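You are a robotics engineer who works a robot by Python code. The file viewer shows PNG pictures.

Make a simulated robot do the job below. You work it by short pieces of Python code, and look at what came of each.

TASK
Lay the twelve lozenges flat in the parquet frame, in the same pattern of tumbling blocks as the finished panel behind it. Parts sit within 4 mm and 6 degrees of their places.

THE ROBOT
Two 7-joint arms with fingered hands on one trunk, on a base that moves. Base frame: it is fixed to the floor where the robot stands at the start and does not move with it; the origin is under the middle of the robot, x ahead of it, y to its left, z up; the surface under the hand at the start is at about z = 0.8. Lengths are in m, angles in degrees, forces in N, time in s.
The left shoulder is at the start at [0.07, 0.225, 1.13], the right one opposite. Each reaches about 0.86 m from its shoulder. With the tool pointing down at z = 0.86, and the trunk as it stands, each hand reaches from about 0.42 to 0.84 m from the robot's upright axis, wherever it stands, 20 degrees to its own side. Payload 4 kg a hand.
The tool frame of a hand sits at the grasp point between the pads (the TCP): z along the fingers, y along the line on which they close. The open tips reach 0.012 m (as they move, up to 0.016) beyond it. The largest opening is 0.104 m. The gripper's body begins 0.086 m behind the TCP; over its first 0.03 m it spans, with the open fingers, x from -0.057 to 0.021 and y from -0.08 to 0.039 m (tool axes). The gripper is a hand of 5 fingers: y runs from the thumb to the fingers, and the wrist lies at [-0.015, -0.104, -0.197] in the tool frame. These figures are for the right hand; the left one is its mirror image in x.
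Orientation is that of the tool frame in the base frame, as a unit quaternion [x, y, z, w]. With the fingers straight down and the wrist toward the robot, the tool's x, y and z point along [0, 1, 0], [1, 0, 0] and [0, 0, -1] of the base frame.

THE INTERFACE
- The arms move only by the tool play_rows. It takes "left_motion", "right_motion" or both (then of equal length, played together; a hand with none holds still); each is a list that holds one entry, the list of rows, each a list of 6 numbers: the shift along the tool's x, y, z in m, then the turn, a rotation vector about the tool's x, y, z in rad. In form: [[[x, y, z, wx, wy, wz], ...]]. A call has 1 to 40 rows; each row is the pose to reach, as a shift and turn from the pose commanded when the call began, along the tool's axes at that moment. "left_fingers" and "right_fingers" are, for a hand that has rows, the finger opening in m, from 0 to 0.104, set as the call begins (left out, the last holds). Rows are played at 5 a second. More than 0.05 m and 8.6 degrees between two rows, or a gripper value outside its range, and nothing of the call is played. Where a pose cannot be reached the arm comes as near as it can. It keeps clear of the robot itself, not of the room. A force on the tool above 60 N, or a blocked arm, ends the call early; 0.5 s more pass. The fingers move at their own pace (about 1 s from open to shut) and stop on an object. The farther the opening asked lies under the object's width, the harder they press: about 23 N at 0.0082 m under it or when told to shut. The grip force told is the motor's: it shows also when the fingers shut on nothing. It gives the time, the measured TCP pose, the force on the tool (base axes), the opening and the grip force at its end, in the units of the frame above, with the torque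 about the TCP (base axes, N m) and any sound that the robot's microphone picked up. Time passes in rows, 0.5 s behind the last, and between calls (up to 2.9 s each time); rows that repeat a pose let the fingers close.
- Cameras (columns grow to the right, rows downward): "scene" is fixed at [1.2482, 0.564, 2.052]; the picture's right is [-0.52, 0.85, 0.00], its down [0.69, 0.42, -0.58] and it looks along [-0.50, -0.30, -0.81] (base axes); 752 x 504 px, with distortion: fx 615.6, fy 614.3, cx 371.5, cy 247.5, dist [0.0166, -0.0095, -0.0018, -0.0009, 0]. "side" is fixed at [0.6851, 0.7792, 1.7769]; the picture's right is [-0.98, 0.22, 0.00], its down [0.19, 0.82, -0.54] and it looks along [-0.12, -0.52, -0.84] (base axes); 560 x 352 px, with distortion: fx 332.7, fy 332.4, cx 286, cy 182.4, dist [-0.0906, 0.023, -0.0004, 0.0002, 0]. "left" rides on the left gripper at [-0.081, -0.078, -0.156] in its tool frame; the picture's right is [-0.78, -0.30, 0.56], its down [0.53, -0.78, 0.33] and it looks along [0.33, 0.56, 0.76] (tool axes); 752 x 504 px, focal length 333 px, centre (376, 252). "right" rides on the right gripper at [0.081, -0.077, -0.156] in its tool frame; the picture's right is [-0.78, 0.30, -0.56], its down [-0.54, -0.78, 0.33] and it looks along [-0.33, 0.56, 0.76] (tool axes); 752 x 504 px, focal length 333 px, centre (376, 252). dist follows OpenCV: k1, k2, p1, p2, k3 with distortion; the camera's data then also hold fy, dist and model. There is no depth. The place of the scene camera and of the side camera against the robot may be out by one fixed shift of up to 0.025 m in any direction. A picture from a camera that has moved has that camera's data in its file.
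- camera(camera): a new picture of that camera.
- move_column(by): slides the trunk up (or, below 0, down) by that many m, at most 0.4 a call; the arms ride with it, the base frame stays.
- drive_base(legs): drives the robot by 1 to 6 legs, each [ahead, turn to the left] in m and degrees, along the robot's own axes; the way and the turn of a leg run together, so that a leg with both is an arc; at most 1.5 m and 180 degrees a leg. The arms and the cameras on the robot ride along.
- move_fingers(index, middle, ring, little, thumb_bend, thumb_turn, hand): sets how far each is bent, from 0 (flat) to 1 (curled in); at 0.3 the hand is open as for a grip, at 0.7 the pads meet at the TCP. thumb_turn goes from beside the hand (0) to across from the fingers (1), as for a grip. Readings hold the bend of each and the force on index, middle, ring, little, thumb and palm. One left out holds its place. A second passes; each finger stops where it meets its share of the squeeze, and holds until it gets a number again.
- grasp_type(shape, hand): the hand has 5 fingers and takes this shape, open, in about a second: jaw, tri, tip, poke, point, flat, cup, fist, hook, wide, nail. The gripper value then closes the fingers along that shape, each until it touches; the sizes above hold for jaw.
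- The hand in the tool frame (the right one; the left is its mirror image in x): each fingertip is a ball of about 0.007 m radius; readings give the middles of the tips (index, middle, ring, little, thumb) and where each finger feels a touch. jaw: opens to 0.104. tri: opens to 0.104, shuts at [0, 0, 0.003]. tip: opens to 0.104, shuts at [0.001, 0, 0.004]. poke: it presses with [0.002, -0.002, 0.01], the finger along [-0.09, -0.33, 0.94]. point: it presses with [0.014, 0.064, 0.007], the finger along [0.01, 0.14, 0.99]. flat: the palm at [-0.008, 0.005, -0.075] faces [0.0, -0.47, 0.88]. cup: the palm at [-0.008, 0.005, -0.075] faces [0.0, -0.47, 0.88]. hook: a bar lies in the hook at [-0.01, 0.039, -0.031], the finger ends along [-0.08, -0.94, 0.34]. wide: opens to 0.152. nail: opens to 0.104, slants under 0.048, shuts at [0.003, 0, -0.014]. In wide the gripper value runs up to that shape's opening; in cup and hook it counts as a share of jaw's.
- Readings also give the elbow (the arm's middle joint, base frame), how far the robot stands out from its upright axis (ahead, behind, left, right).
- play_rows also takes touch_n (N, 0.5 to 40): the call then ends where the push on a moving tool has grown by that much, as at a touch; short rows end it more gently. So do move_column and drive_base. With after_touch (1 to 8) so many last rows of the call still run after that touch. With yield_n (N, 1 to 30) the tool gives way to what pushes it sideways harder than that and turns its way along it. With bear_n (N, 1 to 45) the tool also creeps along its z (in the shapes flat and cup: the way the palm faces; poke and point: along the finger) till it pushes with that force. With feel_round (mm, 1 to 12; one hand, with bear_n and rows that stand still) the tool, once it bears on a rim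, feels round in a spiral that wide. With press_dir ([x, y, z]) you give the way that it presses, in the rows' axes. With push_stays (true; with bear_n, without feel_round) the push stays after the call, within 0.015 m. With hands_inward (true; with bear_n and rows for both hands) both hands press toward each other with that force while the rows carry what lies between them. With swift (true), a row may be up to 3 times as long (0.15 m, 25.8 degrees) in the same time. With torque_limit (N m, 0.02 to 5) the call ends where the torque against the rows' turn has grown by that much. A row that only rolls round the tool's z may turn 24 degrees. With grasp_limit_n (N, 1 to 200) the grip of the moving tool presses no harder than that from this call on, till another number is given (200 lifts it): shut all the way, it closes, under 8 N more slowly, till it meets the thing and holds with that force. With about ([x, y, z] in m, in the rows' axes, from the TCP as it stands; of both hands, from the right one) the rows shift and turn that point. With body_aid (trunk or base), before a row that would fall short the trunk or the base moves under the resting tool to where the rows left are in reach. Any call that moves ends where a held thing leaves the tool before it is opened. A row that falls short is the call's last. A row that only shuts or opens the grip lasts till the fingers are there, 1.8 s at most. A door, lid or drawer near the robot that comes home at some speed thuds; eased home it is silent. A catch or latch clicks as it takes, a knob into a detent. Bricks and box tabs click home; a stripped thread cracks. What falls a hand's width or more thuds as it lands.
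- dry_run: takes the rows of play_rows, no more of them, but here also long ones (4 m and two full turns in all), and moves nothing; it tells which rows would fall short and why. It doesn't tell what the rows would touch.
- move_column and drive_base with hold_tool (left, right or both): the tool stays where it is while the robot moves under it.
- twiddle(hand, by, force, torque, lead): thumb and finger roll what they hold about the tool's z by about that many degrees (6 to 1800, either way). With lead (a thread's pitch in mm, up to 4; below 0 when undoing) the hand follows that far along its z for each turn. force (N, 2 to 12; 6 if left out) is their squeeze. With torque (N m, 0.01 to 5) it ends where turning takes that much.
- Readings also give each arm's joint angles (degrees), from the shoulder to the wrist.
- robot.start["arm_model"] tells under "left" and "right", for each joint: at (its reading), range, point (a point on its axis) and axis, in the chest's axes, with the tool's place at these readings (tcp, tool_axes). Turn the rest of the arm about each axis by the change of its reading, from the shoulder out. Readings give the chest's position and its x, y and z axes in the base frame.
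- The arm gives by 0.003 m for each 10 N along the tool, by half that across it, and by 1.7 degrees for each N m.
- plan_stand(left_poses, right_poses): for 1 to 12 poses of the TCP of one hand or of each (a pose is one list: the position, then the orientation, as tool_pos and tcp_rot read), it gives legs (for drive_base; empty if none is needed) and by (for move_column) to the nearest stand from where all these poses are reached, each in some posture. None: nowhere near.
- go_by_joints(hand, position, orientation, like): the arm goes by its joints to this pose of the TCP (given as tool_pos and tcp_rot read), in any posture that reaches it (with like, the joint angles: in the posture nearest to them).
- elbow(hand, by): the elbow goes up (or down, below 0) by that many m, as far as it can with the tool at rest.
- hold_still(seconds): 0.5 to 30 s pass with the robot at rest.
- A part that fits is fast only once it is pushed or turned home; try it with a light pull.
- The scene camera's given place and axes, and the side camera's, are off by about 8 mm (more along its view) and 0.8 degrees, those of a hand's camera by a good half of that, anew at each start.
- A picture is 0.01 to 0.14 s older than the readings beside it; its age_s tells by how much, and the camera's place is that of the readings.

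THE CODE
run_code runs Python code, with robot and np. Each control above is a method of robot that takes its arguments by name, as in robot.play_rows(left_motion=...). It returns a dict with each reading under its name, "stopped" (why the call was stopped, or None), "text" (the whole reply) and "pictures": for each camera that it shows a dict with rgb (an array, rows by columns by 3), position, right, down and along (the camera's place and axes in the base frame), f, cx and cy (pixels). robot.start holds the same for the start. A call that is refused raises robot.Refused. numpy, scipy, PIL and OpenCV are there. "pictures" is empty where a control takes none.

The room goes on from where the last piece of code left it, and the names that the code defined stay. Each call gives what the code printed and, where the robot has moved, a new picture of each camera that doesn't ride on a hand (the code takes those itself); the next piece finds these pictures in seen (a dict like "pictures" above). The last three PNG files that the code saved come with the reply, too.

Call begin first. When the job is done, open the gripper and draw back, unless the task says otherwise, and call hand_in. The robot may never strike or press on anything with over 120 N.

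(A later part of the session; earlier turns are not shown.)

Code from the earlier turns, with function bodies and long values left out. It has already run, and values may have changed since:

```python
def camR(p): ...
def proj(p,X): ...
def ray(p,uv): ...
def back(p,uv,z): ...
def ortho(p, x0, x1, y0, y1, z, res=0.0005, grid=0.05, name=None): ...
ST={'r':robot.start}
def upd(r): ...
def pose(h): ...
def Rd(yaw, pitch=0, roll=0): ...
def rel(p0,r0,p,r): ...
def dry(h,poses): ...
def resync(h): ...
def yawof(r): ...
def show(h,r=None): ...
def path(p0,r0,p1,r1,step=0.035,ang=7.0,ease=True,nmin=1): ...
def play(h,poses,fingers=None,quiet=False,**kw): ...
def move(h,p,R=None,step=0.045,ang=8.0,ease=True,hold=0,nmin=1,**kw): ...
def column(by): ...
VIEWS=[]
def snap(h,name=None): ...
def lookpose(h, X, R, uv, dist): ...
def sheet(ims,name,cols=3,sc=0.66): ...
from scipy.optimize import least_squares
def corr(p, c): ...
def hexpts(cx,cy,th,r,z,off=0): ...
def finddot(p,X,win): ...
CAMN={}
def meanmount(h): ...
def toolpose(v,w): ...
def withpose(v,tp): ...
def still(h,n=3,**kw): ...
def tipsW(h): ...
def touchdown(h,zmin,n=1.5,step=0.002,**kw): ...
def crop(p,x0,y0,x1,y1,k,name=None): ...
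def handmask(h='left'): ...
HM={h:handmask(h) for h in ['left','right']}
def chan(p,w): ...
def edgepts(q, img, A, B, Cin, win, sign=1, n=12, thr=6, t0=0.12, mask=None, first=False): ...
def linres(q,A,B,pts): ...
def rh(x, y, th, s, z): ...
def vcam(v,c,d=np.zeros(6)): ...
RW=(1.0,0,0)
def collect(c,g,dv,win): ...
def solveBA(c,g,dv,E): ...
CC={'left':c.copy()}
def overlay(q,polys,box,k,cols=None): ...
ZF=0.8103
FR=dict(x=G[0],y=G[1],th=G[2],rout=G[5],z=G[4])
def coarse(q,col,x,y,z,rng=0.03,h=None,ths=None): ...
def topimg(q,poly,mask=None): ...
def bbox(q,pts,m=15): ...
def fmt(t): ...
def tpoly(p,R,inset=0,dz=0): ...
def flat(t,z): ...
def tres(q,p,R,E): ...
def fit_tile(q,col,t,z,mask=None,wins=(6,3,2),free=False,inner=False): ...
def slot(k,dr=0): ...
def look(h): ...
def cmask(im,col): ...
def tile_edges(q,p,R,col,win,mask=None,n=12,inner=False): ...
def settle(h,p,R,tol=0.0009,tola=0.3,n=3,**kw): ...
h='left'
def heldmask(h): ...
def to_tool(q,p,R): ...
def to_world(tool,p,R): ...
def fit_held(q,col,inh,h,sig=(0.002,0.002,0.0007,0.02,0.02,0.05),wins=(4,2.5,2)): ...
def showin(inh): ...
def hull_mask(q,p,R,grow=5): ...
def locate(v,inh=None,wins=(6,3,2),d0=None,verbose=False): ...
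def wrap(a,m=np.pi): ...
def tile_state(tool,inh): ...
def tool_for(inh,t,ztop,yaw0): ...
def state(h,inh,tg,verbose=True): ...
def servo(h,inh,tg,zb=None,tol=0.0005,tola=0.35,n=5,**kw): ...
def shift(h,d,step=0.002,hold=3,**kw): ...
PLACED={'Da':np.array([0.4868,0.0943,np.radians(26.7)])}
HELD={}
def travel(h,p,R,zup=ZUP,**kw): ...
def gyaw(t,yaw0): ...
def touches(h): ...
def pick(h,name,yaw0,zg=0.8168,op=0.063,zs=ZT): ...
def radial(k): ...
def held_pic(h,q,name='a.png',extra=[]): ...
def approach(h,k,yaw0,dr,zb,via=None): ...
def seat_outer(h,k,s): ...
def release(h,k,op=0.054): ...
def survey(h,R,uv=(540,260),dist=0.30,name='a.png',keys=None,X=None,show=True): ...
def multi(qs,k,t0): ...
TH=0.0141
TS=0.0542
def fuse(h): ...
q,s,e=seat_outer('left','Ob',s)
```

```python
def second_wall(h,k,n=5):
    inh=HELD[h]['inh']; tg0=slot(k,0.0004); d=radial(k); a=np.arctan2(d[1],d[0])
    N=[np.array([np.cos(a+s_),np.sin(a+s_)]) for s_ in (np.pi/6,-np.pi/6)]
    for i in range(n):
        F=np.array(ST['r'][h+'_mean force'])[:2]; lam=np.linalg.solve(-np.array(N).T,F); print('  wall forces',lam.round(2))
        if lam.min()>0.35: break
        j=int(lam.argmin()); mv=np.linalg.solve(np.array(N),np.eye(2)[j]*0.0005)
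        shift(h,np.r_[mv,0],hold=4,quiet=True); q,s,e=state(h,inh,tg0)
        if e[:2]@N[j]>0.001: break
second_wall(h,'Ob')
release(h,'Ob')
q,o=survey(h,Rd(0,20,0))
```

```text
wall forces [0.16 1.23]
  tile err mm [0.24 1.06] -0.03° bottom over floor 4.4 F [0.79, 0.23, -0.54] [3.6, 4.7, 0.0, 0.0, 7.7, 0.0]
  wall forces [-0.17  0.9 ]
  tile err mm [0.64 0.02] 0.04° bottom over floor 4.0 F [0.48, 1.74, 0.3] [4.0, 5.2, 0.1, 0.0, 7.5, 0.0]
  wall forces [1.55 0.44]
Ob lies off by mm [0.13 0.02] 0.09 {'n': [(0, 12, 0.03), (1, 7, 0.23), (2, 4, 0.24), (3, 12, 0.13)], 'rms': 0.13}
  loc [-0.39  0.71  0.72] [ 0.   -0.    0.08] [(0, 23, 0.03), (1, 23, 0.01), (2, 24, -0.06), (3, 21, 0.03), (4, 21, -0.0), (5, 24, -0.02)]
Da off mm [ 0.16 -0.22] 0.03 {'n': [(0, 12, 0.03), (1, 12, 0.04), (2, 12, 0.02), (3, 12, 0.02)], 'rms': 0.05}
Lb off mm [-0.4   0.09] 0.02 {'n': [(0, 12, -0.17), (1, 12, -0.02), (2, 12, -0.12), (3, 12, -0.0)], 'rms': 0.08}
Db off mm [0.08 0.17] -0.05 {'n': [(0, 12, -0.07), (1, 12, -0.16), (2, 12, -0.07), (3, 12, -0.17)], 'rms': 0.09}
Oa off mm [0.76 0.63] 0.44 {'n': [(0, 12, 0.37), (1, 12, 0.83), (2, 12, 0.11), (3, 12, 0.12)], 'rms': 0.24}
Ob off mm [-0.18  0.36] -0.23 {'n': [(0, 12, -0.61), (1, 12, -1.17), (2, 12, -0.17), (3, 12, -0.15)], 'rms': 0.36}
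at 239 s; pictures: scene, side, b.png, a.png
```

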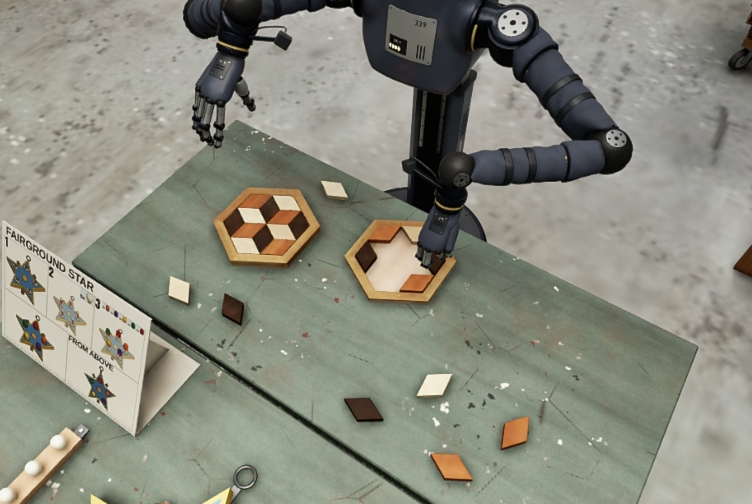

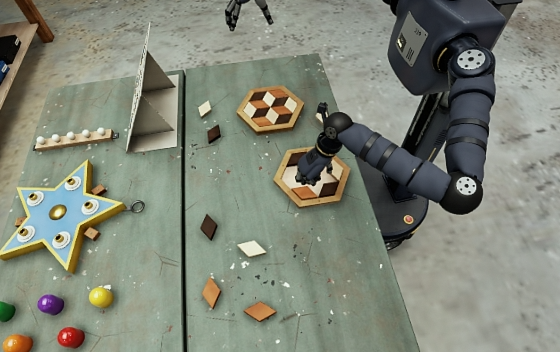

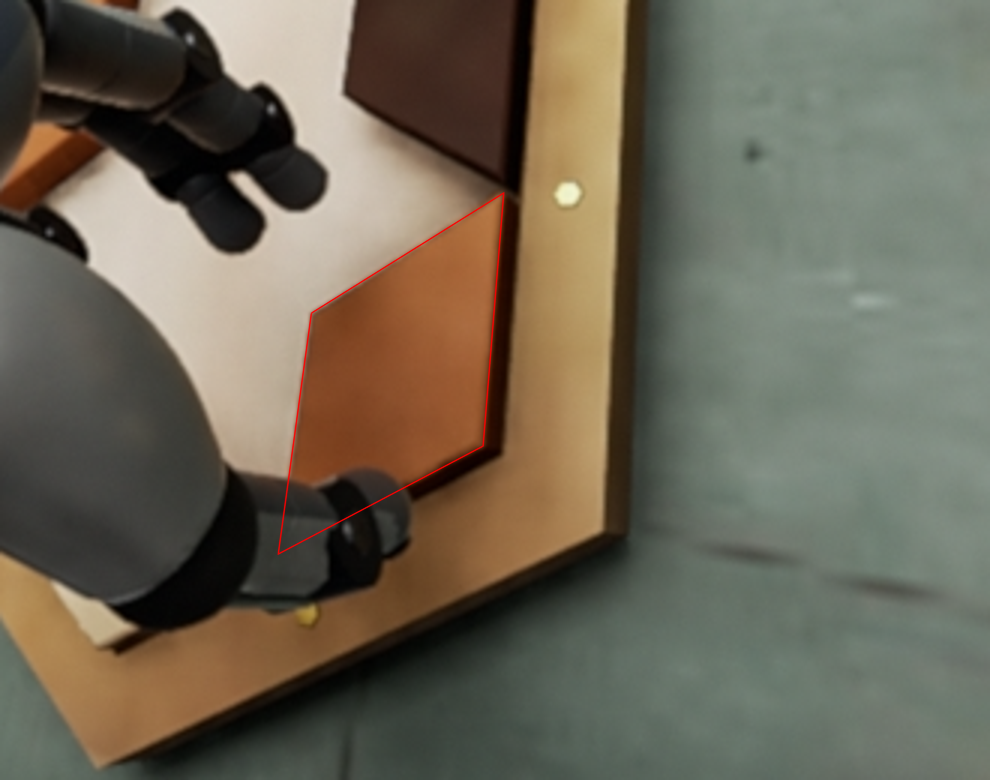

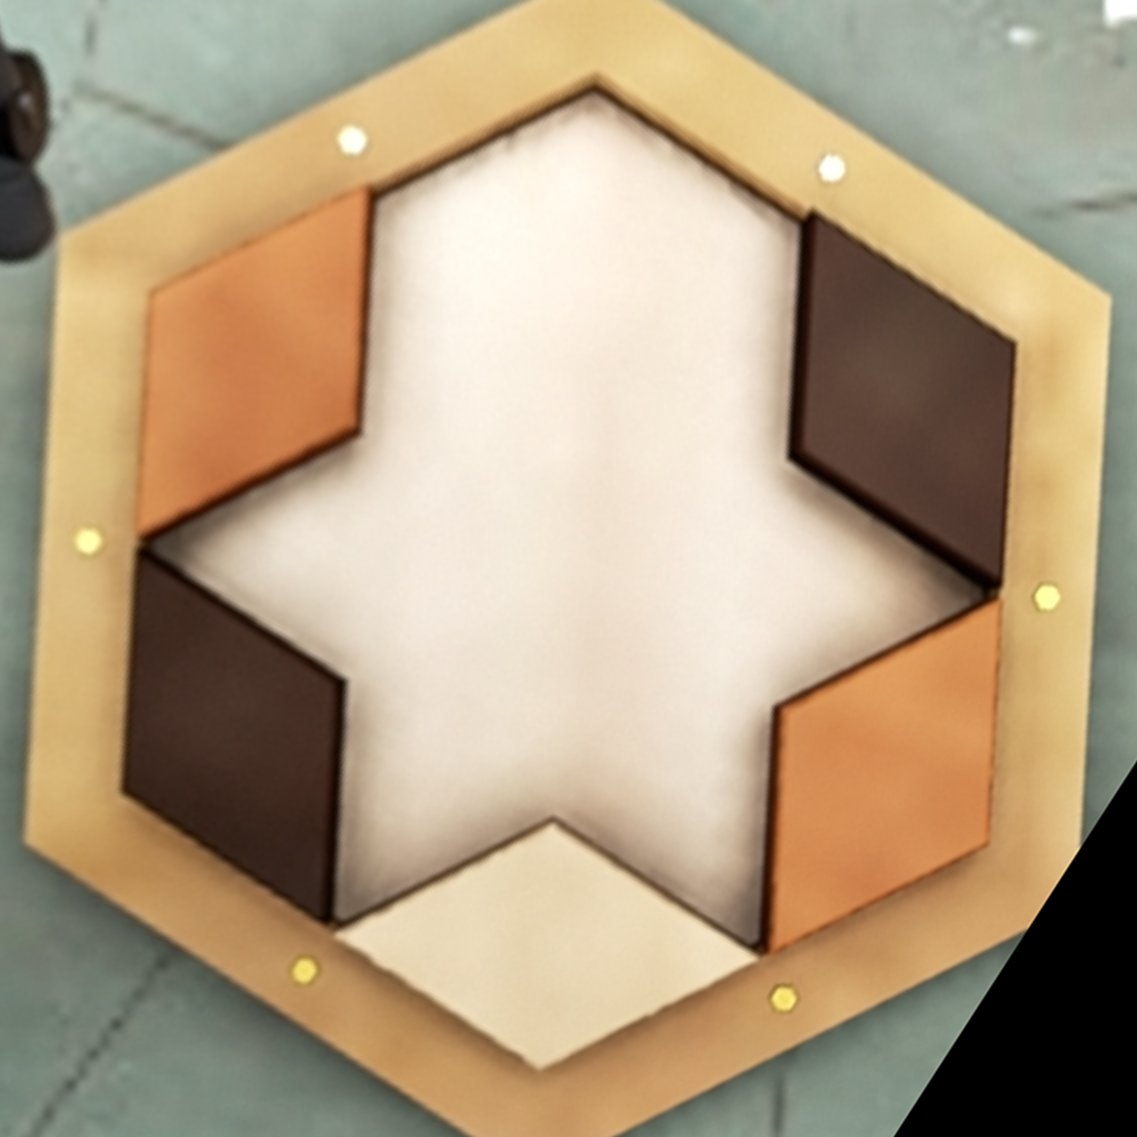

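```python
PLACED.update(o)
INH=pick('left','L2',33,zg=0.8162); fuse('left')
q,s,e=approach('left','La',-33,-0.0017,0.012)
q,s,e=seat_outer('left','La',s)
second_wall('left','La')
held_pic('left',locate(snap('left'),INH),'c.png');
```

```text
L2 (0.7018,0.3885,152.56°) 0.79 {'n': [(0, 5, 0.92), (1, 12, 0.06), (2, 12, 0.11), (3, 6, 0.65)], 'rms': 0.15}
  corr [  1.    1.8 -20.5] {'n': [(0, 2, 1.06), (1, 12, 0.08), (2, 12, 0.03), (3, 8, 0.98)], 'rms': 0.14}
t=247.2 left pos [0.7006 0.3902 0.8165] err mm [-1.6 -1.7  1. ] deg [ 0.2  -0.35  0.03] F [0.1, 0.6, 0.7] gap 0.0428 grip 8.1 stop None
  in hand mm [-0.87 -0.1   1.85] normal [ 0.     0.004 -1.   ] long [ 0.86  -0.51  -0.002]
   {'n': [(0, 2, 0.21), (1, 12, 0.09), (2, 10, -0.04), (3, 5, 0.34)], 'rms': 0.18} [3.7, 3.9, 0.0, 0.1, 7.7, 0.0] [[-0.0098, 0.0231, 0.0036], [0.0089, 0.0223, 0.0039], None, None, [-0.0001, -0.0244, 0.0033]]
  held d mm [-0.17 -0.41  0.61] deg [-1.55 -0.24 -0.18] [(0, 3, 0.47), (1, 20, -0.0), (2, 16, 0.04), (3, 3, 0.16)]
   [3.7, 4.0, 0.1, 0.0, 7.7, 0.1] [[-0.0077, 0.0229, 0.004], [0.0093, 0.0226, 0.0046], None, None, [0.0, -0.0233, 0.0035]]
  touch y -0.28 cam -0.1
  tile err mm [-1.1  -0.37] 0.05° bottom over floor 23.5 F [-0.05, 0.37, -0.16] [3.8, 4.0, 0.1, 0.0, 7.8, 0.0]
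  tile err mm [-0.17  0.19] 0.01° bottom over floor 11.9 F [0.42, 0.13, -0.57] [3.8, 4.0, 0.1, 0.0, 7.8, 0.1]
  held d mm [-0.62  0.07  0.73] deg [0.09 1.29 0.47] [(0, 3, -0.03), (1, 20, 0.02), (2, 16, 0.01), (3, 3, 0.45)]
t=257.9 left pos [0.5316 0.1637 0.8282] err mm [-0.6 -1.1  2.3] deg [ 0.37 -0.45  0.04] F [-1.1, 0.7, -0.1] gap 0.0416 grip 7.9 stop stopped in row 4 (left hand): the force on the tool changed by as much as was asked; the commanded pose now lies on the row's line, as far along as the tool got
  tile err mm [-2.07 -0.44] 0.03° bottom over floor 3.7 F [-0.16, 0.14, -0.35] [2.8, 4.7, 0.1, 0.0, 7.7, 0.0]
  tile err mm [-1.02  0.08] 0.03° bottom over floor 3.6 F [0.15, -0.04, -0.09] [2.8, 4.8, 0.0, 0.1, 7.5, 0.0]
  tile err mm [-0.36 -0.77] 0.04° bottom over floor 3.4 F [-0.17, -0.01, -0.22] [2.8, 4.7, 0.0, 0.0, 7.6, 0.0]
  tile err mm [ 0.47 -0.1 ] 0.12° bottom over floor 4.3 F [-0.39, -0.29, -0.36] [2.9, 4.5, 0.0, 0.1, 7.6, 0.0]
  tile err mm [1.15 0.12] 0.13° bottom over floor 4.0 F [-1.41, -0.88, -0.23] [3.0, 4.3, 0.1, 0.1, 7.9, 0.0]
  wall forces [ 1.74 -0.18]
  tile err mm [ 1.45 -0.65] 0.12° bottom over floor 3.9 F [-1.3, -0.37, 0.02] [2.8, 4.1, 0.1, 0.0, 8.0, 0.0]
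at 264 s; pictures: scene, side, a.png, c.png
```

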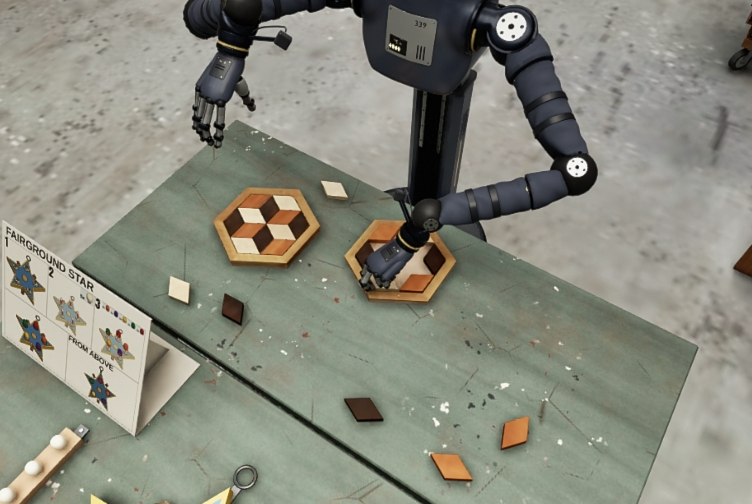

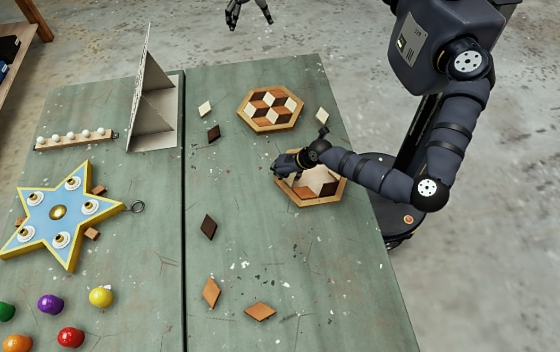

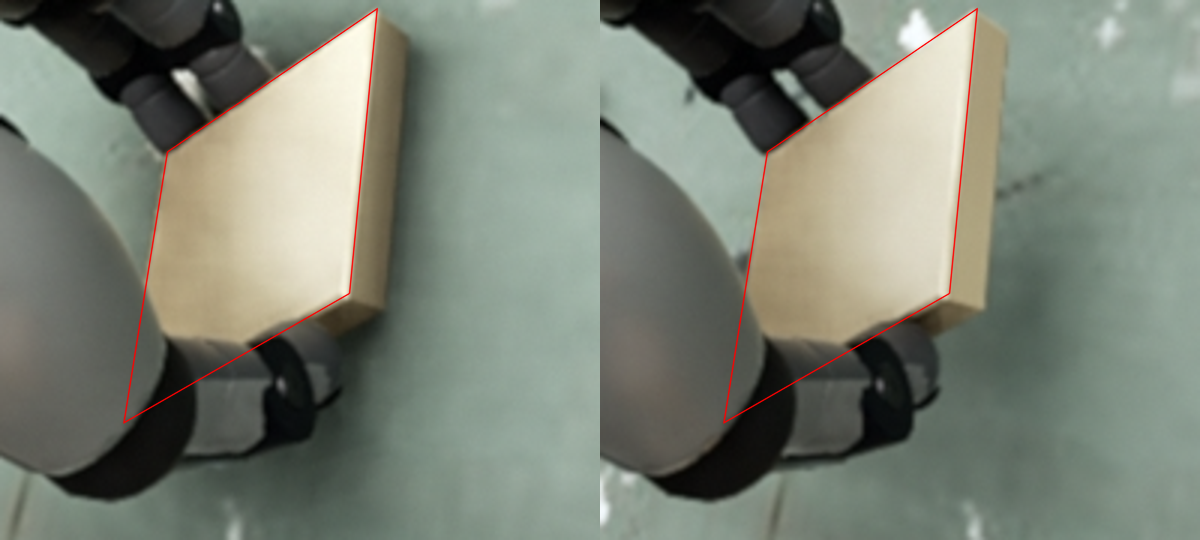

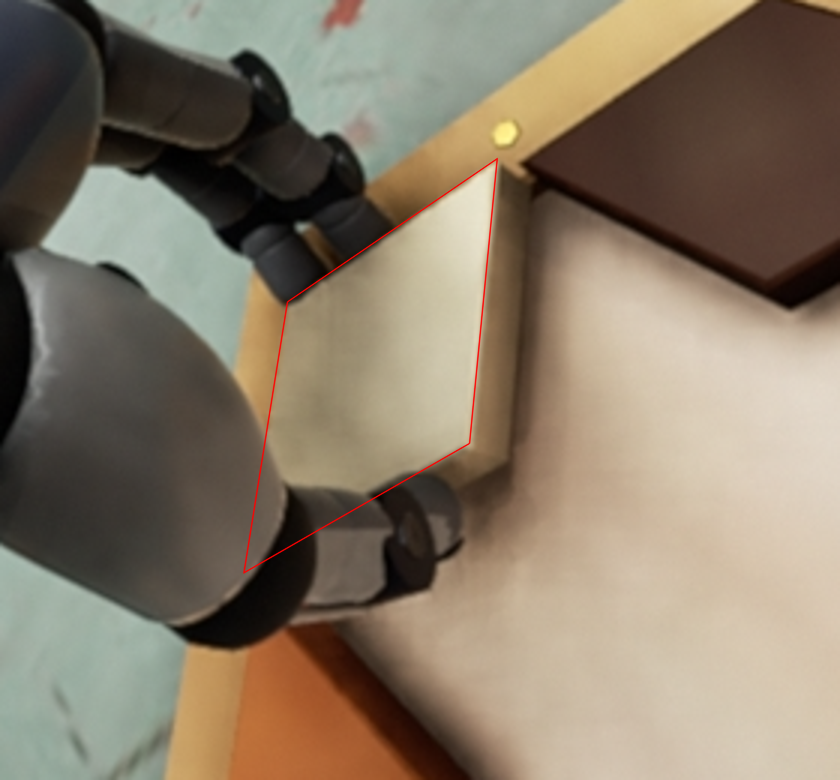

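```python
release(h,'La')
q,o=survey(h,Rd(0,20,0)); PLACED.update(o)
travel('left',(0.52,0.45,1.0),Rd(0))
upd(robot.grasp_type(shape='tri',hand='right')); resync('right')
still('right',3,fingers=0.063)
RC=[]
for R,uv,d in [(Rd(30,0,0),(215,260),0.32),(Rd(80,0,0),(215,250),0.32),(Rd(55,20,0),(220,220),0.32),(Rd(30,15,15),(230,260),0.30),(Rd(10,10,-10),(220,270),0.33),(Rd(45,0,0),(290,250),0.26)]:
    p=lookpose('right',[FR['x'],FR['y'],0.82],R,uv,d); RC.append((p,R))
    print(p.round(3),dry('right',[(p,R)])['text'].split('\n')[0])
```

```text
La lies off by mm [ 0.81 -0.08] 0.15 {'n': [(0, 4, 0.24), (1, 12, 0.14), (2, 12, 0.16), (3, 7, 0.37)], 'rms': 0.19}
  loc [-0.41 -0.09  0.04] [-0.   -0.02 -0.06] [(0, 23, 0.05), (1, 23, 0.03), (2, 24, -0.06), (3, 21, 0.02), (4, 21, 0.01), (5, 24, -0.07)]
Da off mm [ 0.19 -0.19] 0.04 {'n': [(0, 12, 0.06), (1, 12, 0.02), (2, 12, 0.05), (3, 12, 0.07)], 'rms': 0.06}
Lb off mm [-0.38  0.02] -0.0 {'n': [(0, 12, -0.11), (1, 12, -0.02), (2, 12, -0.1), (3, 12, -0.03)], 'rms': 0.1}
Db off mm [0.12 0.22] -0.06 {'n': [(0, 12, -0.1), (1, 12, -0.1), (2, 12, -0.09), (3, 12, -0.13)], 'rms': 0.1}
Oa off mm [0.71 0.71] 0.41 {'n': [(0, 10, 0.51), (1, 12, 0.37), (2, 12, 0.15), (3, 12, 0.1)], 'rms': 0.2}
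Ob off mm [-0.2   0.36] -0.22 {'n': [(0, 12, -0.44), (1, 12, -1.16), (2, 12, -0.2), (3, 12, -0.19)], 'rms': 0.28}
La off mm [0.51 0.02] 0.06 {'n': [(0, 12, 0.09), (1, 12, 0.21), (2, 12, 0.1), (3, 12, 0.18)], 'rms': 0.17}
t=272.4 left pos [0.5211 0.4521 1.0004] err mm [1.1 2.1 0.4] deg [-0.49  0.   -0.08] F [0.8, -0.1, -0.5] gap 0.0545 grip 0.1 stop None
t=274.9 right pos [ 0.5734 -0.1557  1.203 ] err mm [0. 0. 0.] deg [0. 0. 0.] F [0.2, 0.0, 0.0] gap 0.0627 grip 0.1 stop None
[0.463 0.073 0.963] every row is in reach
[0.535 0.11  0.96 ] right hand would fall short: row 1 (row 1: joint 7 at its end (1 is at the shoulder); short by 0.072 m and 16.0 degrees; another posture of the arm reaches the last pose; with body_aid the robot looks for a place from which the rows are in reach)
[0.526 0.095 0.964] every row is in reach
[0.503 0.073 0.922] every row is in reach
[0.452 0.115 0.99 ] every row is in reach
[0.453 0.103 0.891] every row is in reach
at 275 s; pictures: scene, side, b.png, a.png
```

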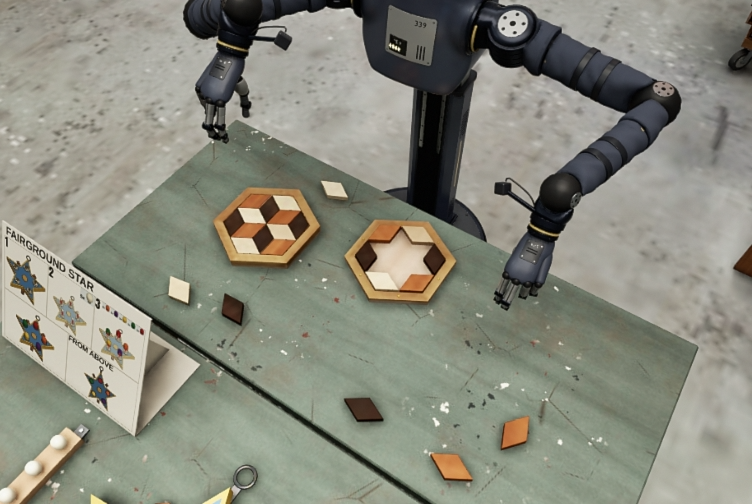

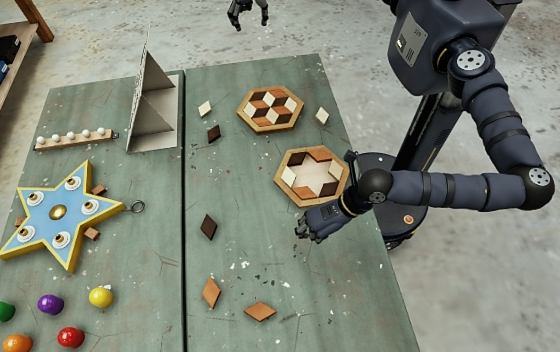

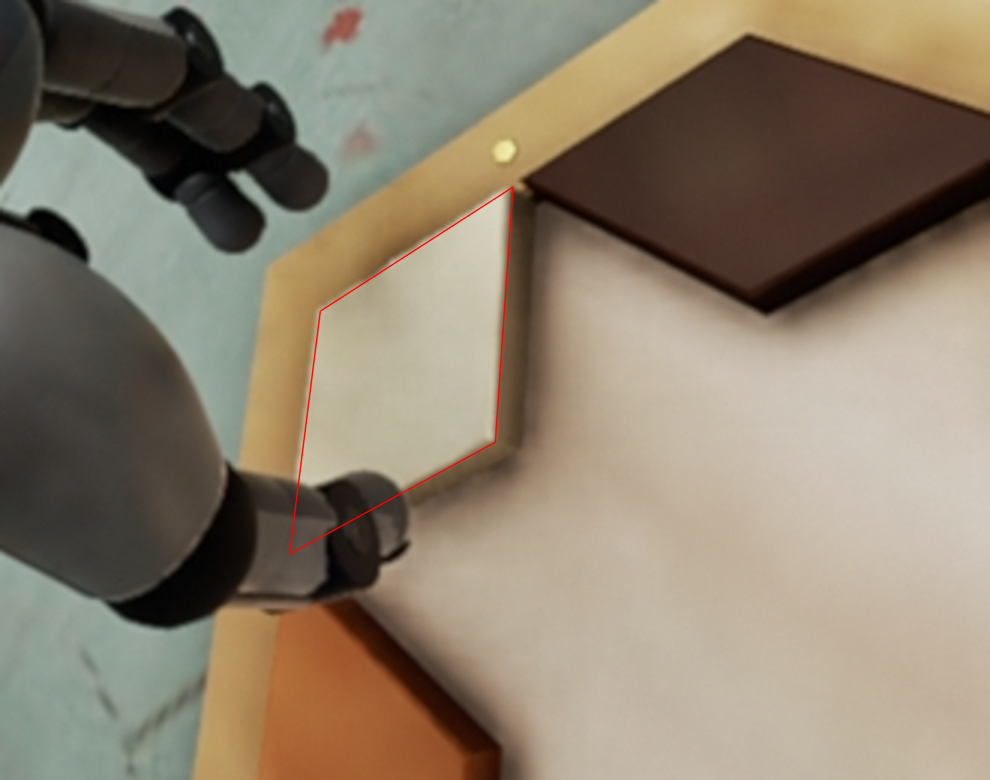

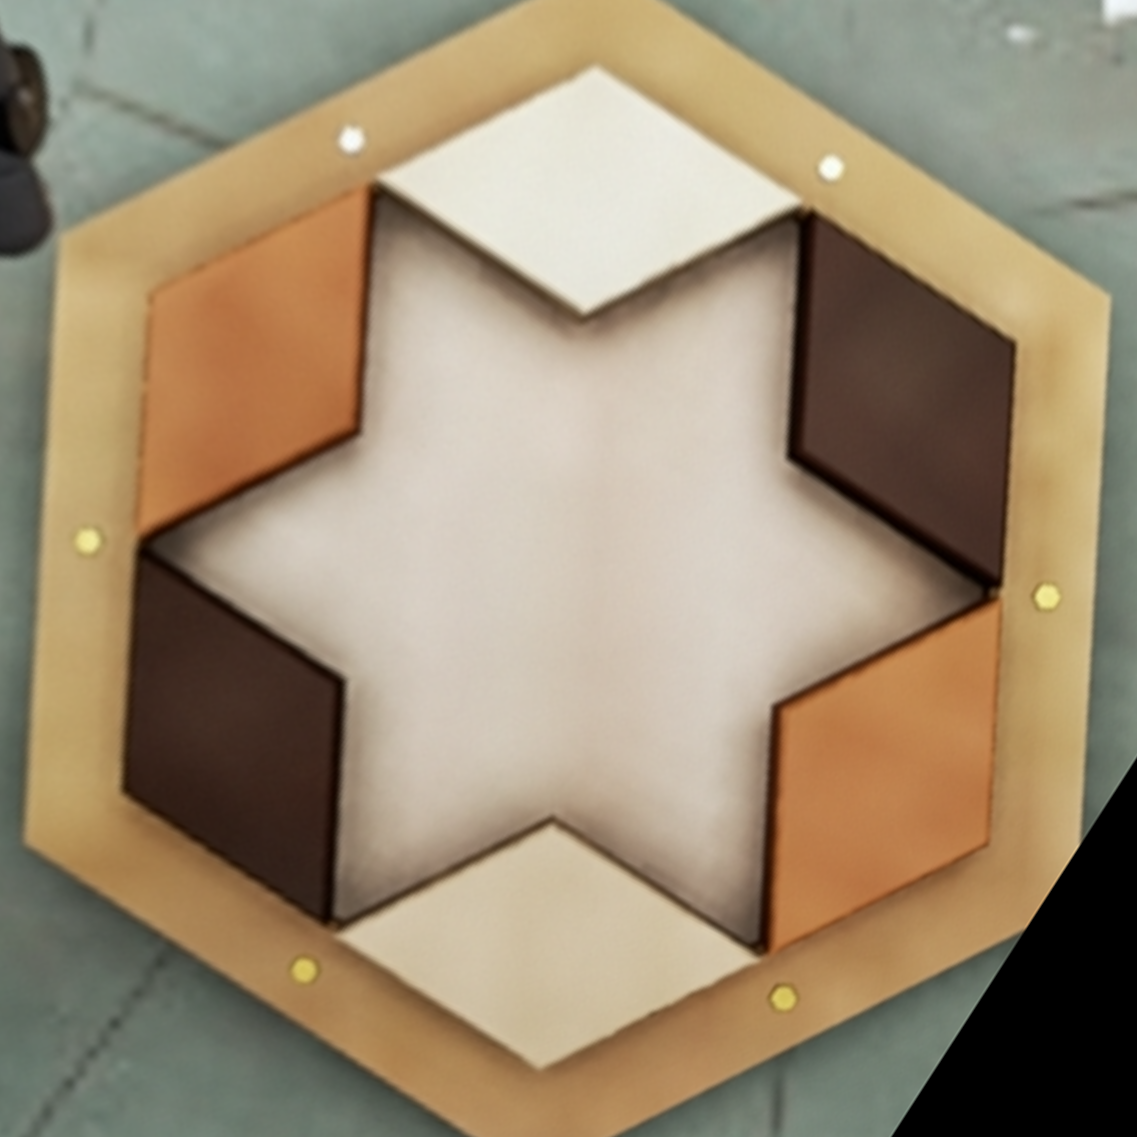

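```python
N0=len(VIEWS)
for i in [0,2,3,5,4]:
    travel('right',*RC[i]); snap('right')
RV=VIEWS[N0:]
R=Rd(10,10,0); p=lookpose('right',[0.535,-0.18,0.82],R,(215,260),0.32); travel('right',p,R); vp=snap('right')
print(ST['r']['right_joint angles'])
CAMN['right']=meanmount('right'); print(CAMN['right'][0])
sheet([v['rgb'] for v in VIEWS[N0:]],'a.png')
H=hexpts(FR['x'],FR['y'],FR['th'],FR['rout'],FR['z'])
cr=np.zeros(6); dr_=np.zeros((len(RV),6))
for win in [14,7,3,2]:
    E=[]
    for vi,v in enumerate(RV):
        q=vcam(v,cr,dr_[vi])
        for k in range(6):
            pts,_=edgepts(q,chan(v,(1.0,0,-0.6)) if win>5 else chan(v,RW),H[k],H[(k+1)%6],H.mean(0),win,1,n=14,t0=0.06,mask=HM['right'])
            if len(pts)>=3: E.append((vi,k,pts))
    def f(x):
        d=x[6:].reshape(-1,6); qs=[vcam(v,x[:6],d[i]) for i,v in enumerate(RV)]
        return np.concatenate([linres(qs[vi],H[k],H[(k+1)%6],p)/0.4 for vi,k,p in E]+[(d/np.r_[[0.0005]*3,[0.0012]*3]).ravel()])
    s=least_squares(f,np.r_[cr,dr_.ravel()],loss='soft_l1',x_scale=0.001,max_nfev=20); cr=s.x[:6]; dr_=s.x[6:].reshape(-1,6)
    print((cr[:3]*1000).round(2),np.degrees(cr[3:]).round(3),np.median(np.abs(s.fun)))
print(np.c_[dr_[:,:3]*1000,np.degrees(dr_[:,3:])].round(2))
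CC['right']=cr
ortho(vcam(vp,cr),0.39,0.69,-0.33,-0.03,0.824,res=0.0004,name='b.png');
```

```text
t=278.2 right pos [0.4637 0.0743 0.962 ] err mm [ 0.4  1.2 -1. ] deg [ 0.02  0.26 -0.  ] F [-0.3, -0.3, -0.1] gap 0.0628 grip 0.0 stop None
t=280.3 right pos [0.525  0.0956 0.9653] err mm [-1.2  0.2  1.4] deg [-0.23  0.19  0.11] F [0.3, -0.5, 0.3] gap 0.0628 grip 0.1 stop None
t=282.2 right pos [0.5036 0.0739 0.9226] err mm [0.4 1.1 0.6] deg [-0.17  0.39 -0.18] F [0.1, -0.9, 0.8] gap 0.0628 grip 0.0 stop None
t=284.1 right pos [0.4529 0.1041 0.8906] err mm [ 0.3  1.3 -0.6] deg [ 0.13  0.32 -0.03] F [0.2, 0.3, 0.2] gap 0.0628 grip 0.1 stop None
t=286.6 right pos [0.4525 0.1162 0.9901] err mm [0.6 1.  0.4] deg [0.   0.3  0.25] F [0.0, -0.1, 0.2] gap 0.0628 grip 0.1 stop None
t=290.1 right pos [ 0.5416 -0.2686  0.9668] err mm [ 1.2  1.4 -0.2] deg [-0.17  0.01  0.2 ] F [0.3, 0.5, -0.3] gap 0.0628 grip 0.0 stop None
[76.4, 60.6, -81.7, 106.6, -114.1, 66.8, -141.0]
[ 0.08173297 -0.07697656 -0.15619928]
[ 2.93  0.85 -2.36] [ 0.086 -0.013 -0.054] 0.14493465181867776
[ 2.97  0.82 -2.34] [ 0.081 -0.022 -0.055] 0.15493250950169724
[ 3.01  0.84 -2.37] [ 0.083 -0.026 -0.054] 0.15885625124575967
[ 3.    0.85 -2.37] [ 0.084 -0.026 -0.053] 0.15405695767357414
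[[ 0.38  0.13  1.12  0.02  0.   -0.01]
 [ 0.4  -0.02 -0.32  0.01 -0.01  0.03]
 [-0.69 -0.34 -0.56 -0.02  0.02  0.01]
 [-0.29  0.26  0.2  -0.01  0.02 -0.02]
 [-0.19  0.08  0.03  0.   -0.02  0.01]]
at 290 s; pictures: scene, side, a.png, b.png
```

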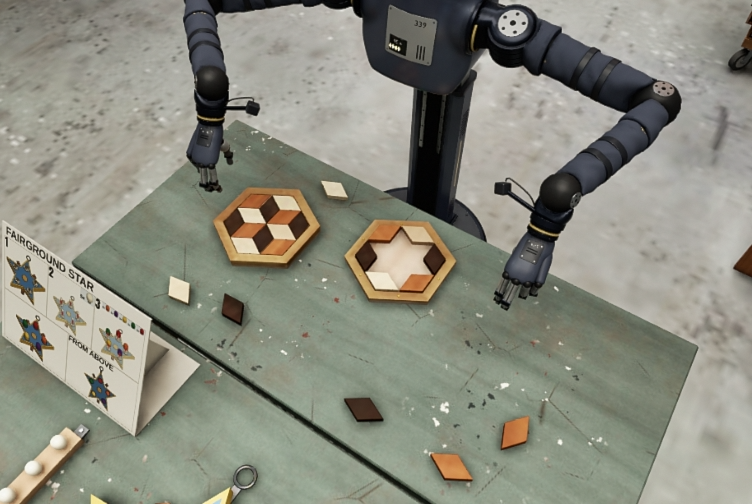

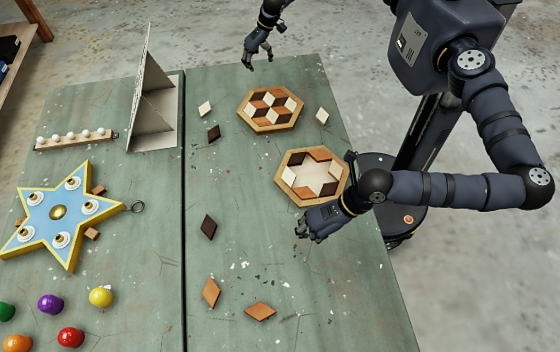

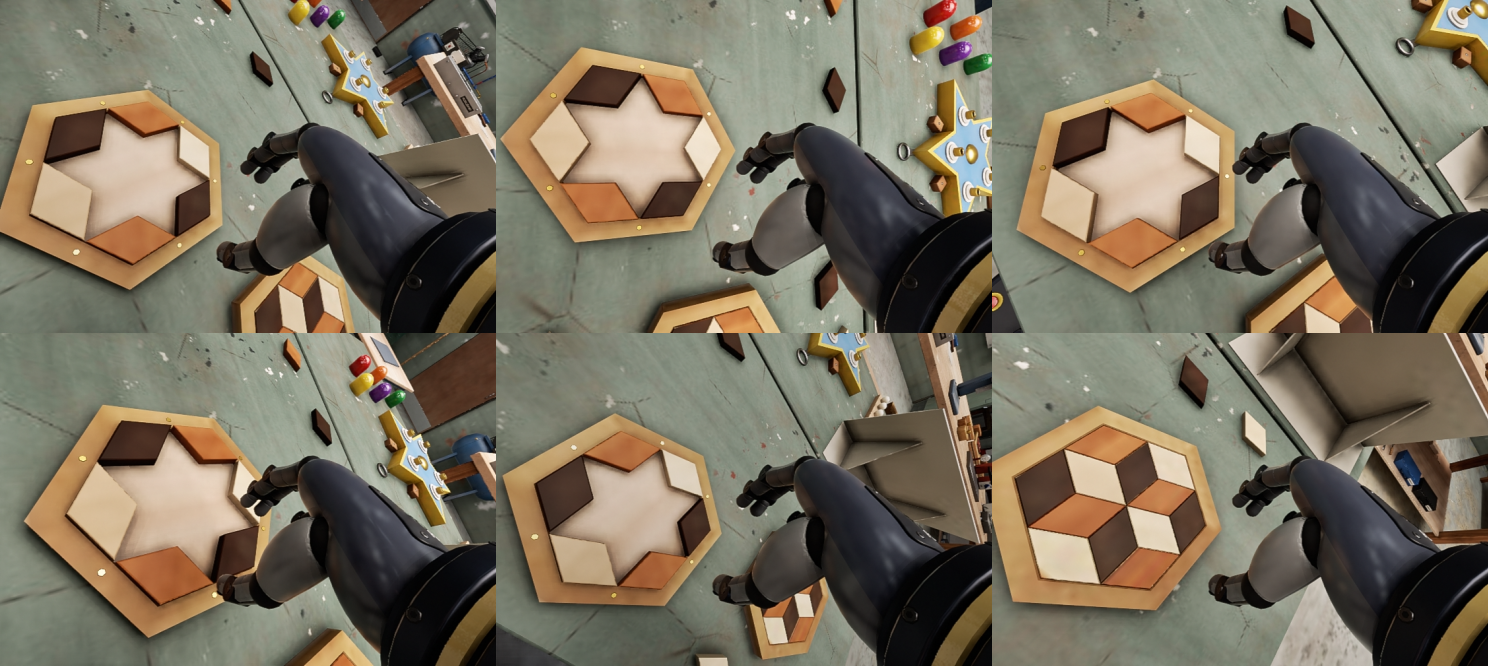

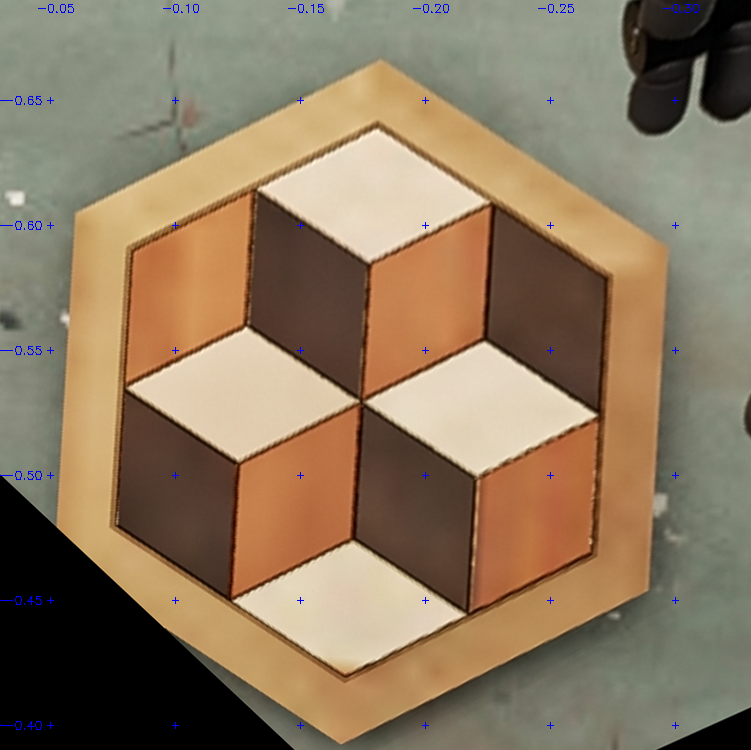

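```python
h='right'
travel(h,(0.40,-0.12,0.96),Rd(21))
INH=pick(h,'L4',21,zg=0.8162); fuse(h)
q,s,e=approach(h,'Ld',27,-0.002,0.019)
held_pic(h,q,'c.png',[rh(*slot('Ld'),TS,ZF+TH)]);
```

```text
t=292.2 right pos [ 0.3991 -0.1174  0.9597] err mm [-0.9  2.6 -0.3] deg [0.16 0.03 0.03] F [0.1, -0.1, -0.4] gap 0.0628 grip 0.1 stop None
Traceback (most recent call last):
  File "code40", line 4, in <module>
    INH=pick(h,'L4',21,zg=0.8162); fuse(h)
  File "code26", line 28, in pick
    travel(h,np.r_[t[:2],0.86+dz],Rd(yw),fingers=op,quiet=True)
    ~~~~~~^^^^^^^^^^^^^^^^^^^^^^^^^^^^^^^^^^^^^^^^^^^^^^^^^^^^^
  File "code26", line 15, in travel
    if 'every row' not in d: raise RuntimeError(d)
                             ^^^^^^^^^^^^^^^^^^^^^
RuntimeError: right hand would fall short: row 7, 8, 9 (row 7: joint 5 at its end (1 is at the shoulder); short by 0.01 m and 0.0 degrees; another posture of the arm reaches the last pose; with body_aid the robot looks for a place from which the rows are in reach)
at 292 s; pictures: scene, side
```

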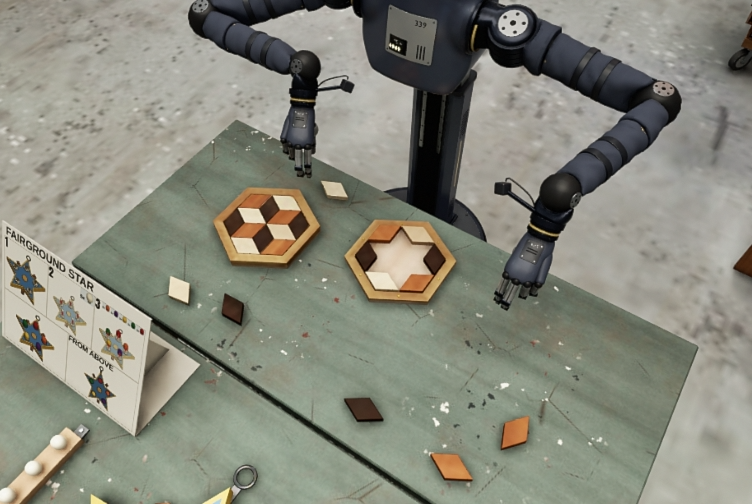

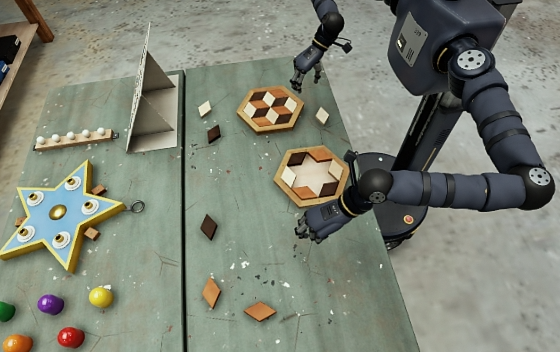

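```python
travel(h,(0.52,-0.25,1.12),Rd(20))
r=upd(robot.go_by_joints(hand='right',position=[0.52,-0.25,1.12],orientation=list(Rd(20).as_quat()),like=[55,62,-33,115,68,-85,25]))
print(r['text'][:200]); resync('right'); print(r['right_joint angles'],pose('right')[0],yawof(pose('right')[1]))
```

```text
t=294.5 right pos [ 0.5212 -0.2484  1.1195] err mm [ 1.2  1.6 -0.5] deg [0.23 0.12 0.04] F [-0.5, 0.5, 0.2] gap 0.0628 grip 0.1 stop None
time_s: 300.3
left_tool_pos: [0.5212, 0.452, 1.0004]
left_tcp_rot: [0.708, 0.707, -0.003, 0.003]
left_wrist_force: [-0.3, 0.3, -0.5]
left_torque: [-0.03, -0.03, -0.01]
left_finger_gap: 0.0545
left_gri
[64.8, 58.1, -40.9, 115.7, 70.8, -87.5, 27.1] [ 0.5216 -0.2495  1.1202] 19.950493155234106
at 300 s; pictures: scene, side
```

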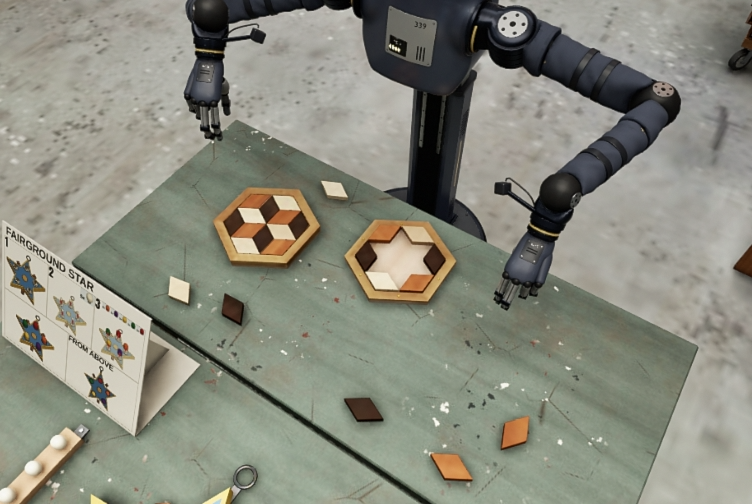

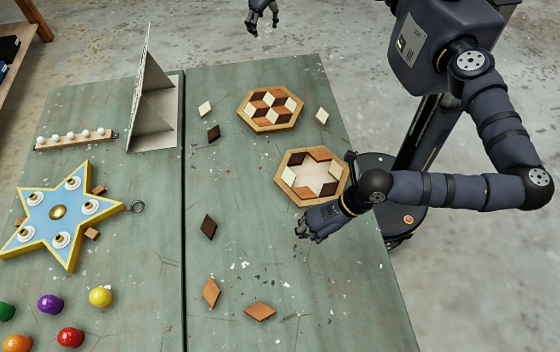

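```python
travel(h,(0.42,-0.13,0.94),Rd(21))
INH=pick(h,'L4',21,zg=0.8162); fuse(h)
q,s,e=approach(h,'Ld',27,-0.002,0.019)
held_pic(h,q,'c.png',[rh(*slot('Ld'),TS,ZF+TH)]);
```

```text
t=302.6 right pos [ 0.4163 -0.1302  0.9415] err mm [-3.7 -0.2  1.5] deg [-0.09  0.48 -0.22] F [0.4, -0.5, -0.4] gap 0.0624 grip 0.0 stop None
t=304.5 right pos [ 0.3467 -0.0945  0.8603] err mm [-4.3 -0.5  0.3] deg [-0.09  0.48 -0.22] F [-0.1, 0.4, 0.1] gap 0.0624 grip 0.1 stop None
OFF: 
L4 (0.3371,-0.0928,81.41°) 0.76 {'n': [(0, 12, 0.08), (1, 6, 0.36), (2, 4, 0.29), (3, 12, 0.13)], 'rms': 0.18}
  corr [  0.2  -0.2 -20.5] {'n': [(0, 12, 0.04), (1, 4, -0.74), (2, 5, 0.43), (3, 12, -0.15)], 'rms': 0.2}
t=309.7 right pos [ 0.3396 -0.0918  0.8158] err mm [2.3 1.2 0.3] deg [ 0.03 -0.32  0.39] F [0.2, 0.2, -0.3] gap 0.0423 grip 7.9 stop None
  in hand mm [0.01 0.36 1.16] normal [-0.005  0.003 -1.   ] long [ 0.86   0.511 -0.003]
   {'n': [(0, 12, 0.09), (2, 5, 0.83), (3, 12, -0.03)], 'rms': 0.27} [4.1, 3.6, 0.0, 0.1, 7.7, 0.0] [[0.0077, 0.022, 0.0041], [-0.0095, 0.0218, 0.0028], None, None, [-0.0002, -0.0252, 0.0034]]
  held d mm [ 0.03 -0.77  0.28] deg [-0.34  0.01  1.01] [(0, 20, 0.01), (2, 8, 0.1), (3, 12, 0.01)]
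   [4.0, 3.5, 0.1, 0.0, 7.7, 0.1] [[0.0081, 0.022, 0.0035], [-0.0085, 0.0221, 0.0051], None, None, [0.0001, -0.0248, 0.0034]]
  touch y -1.37 cam 0.36
Traceback (most recent call last):
  File "code42", line 4, in <module>
    q,s,e=approach(h,'Ld',27,-0.002,0.019)
          ~~~~~~~~^^^^^^^^^^^^^^^^^^^^^^^^
  File "code28", line 13, in approach
    travel(h,p-OFF[h],R,quiet=True)
    ~~~~~~^^^^^^^^^^^^^^^^^^^^^^^^^
  File "code26", line 15, in travel
    if 'every row' not in d: raise RuntimeError(d)
                             ^^^^^^^^^^^^^^^^^^^^^
RuntimeError: right hand would fall short: row 2 (row 2: joint 4 at its end (1 is at the shoulder); short by 0.004 m and 0.0 degrees; another posture of the arm reaches the last pose; with body_aid the robot looks for a place from which the rows are in reach)
at 311 s; pictures: scene, side, a.png
```

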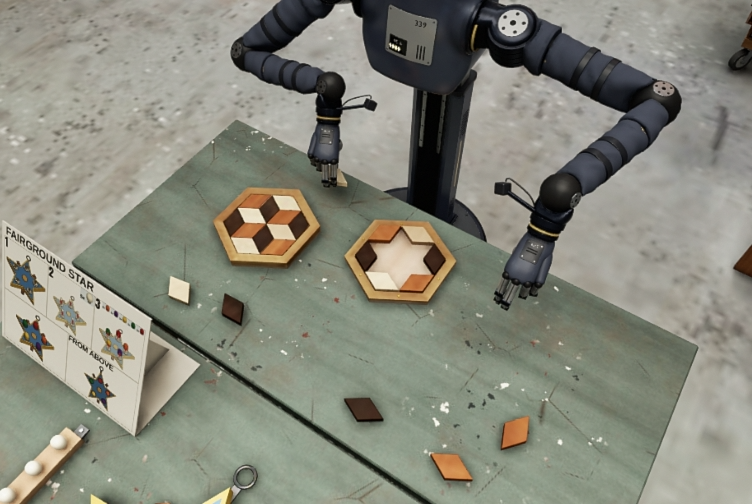

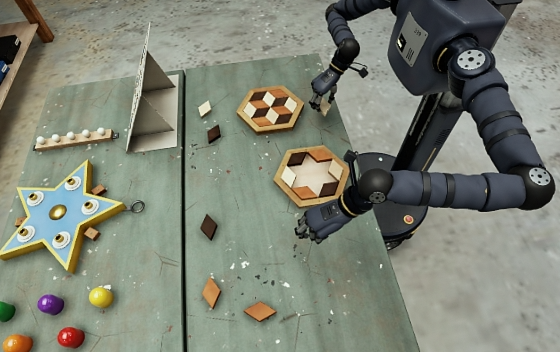

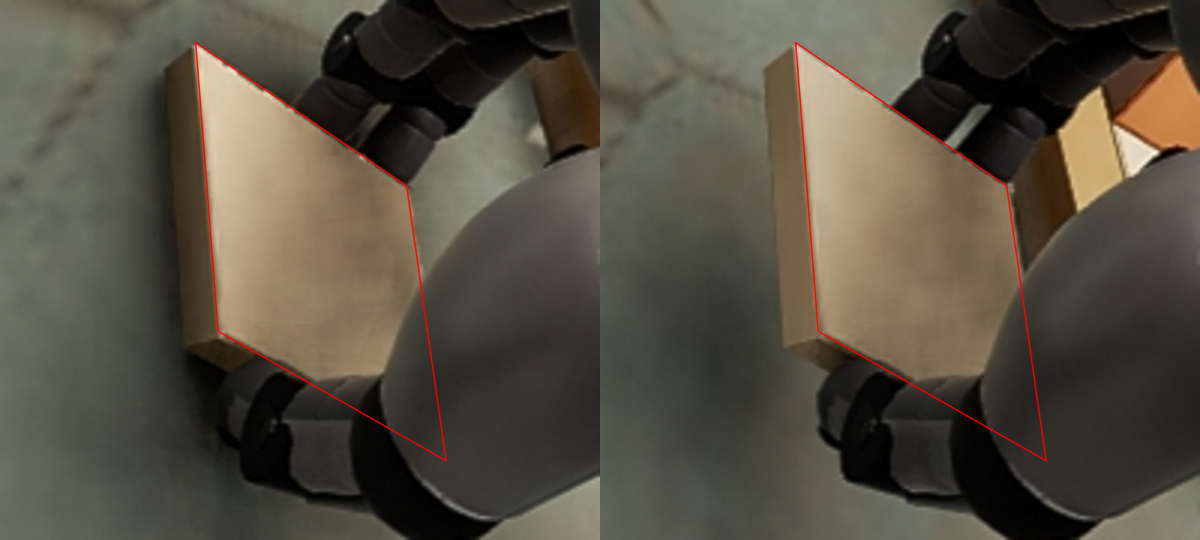

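```python
move(h,(0.42,-0.02,0.89),Rd(24),step=0.03)
q,s,e=approach(h,'Ld',27,-0.003,0.019)
held_pic(h,q,'c.png',[rh(*slot('Ld'),TS,ZF+TH)]);
```

```text
t=313.0 right pos [ 0.4199 -0.0196  0.8911] err mm [-0.1  0.4  1.1] deg [ 0.19 -0.12  0.24] F [-0.3, 0.2, -0.8] gap 0.0423 grip 8.1 stop None
  tile err mm [0.2  0.84] 0.27° bottom over floor 32.4 F [0.44, -0.07, -0.19] [3.9, 3.8, 0.0, 0.0, 7.7, 0.1]
  tile err mm [ 0.26 -0.31] 0.27° bottom over floor 19.2 F [0.2, -0.25, -0.32] [4.0, 3.8, 0.0, 0.0, 7.7, 0.0]
  held d mm [ 0.41 -1.02  0.21] deg [-0.15  0.22  1.41] [(0, 20, -0.03), (2, 8, 0.07), (3, 15, -0.0)]
at 317 s; pictures: scene, side, c.png
```

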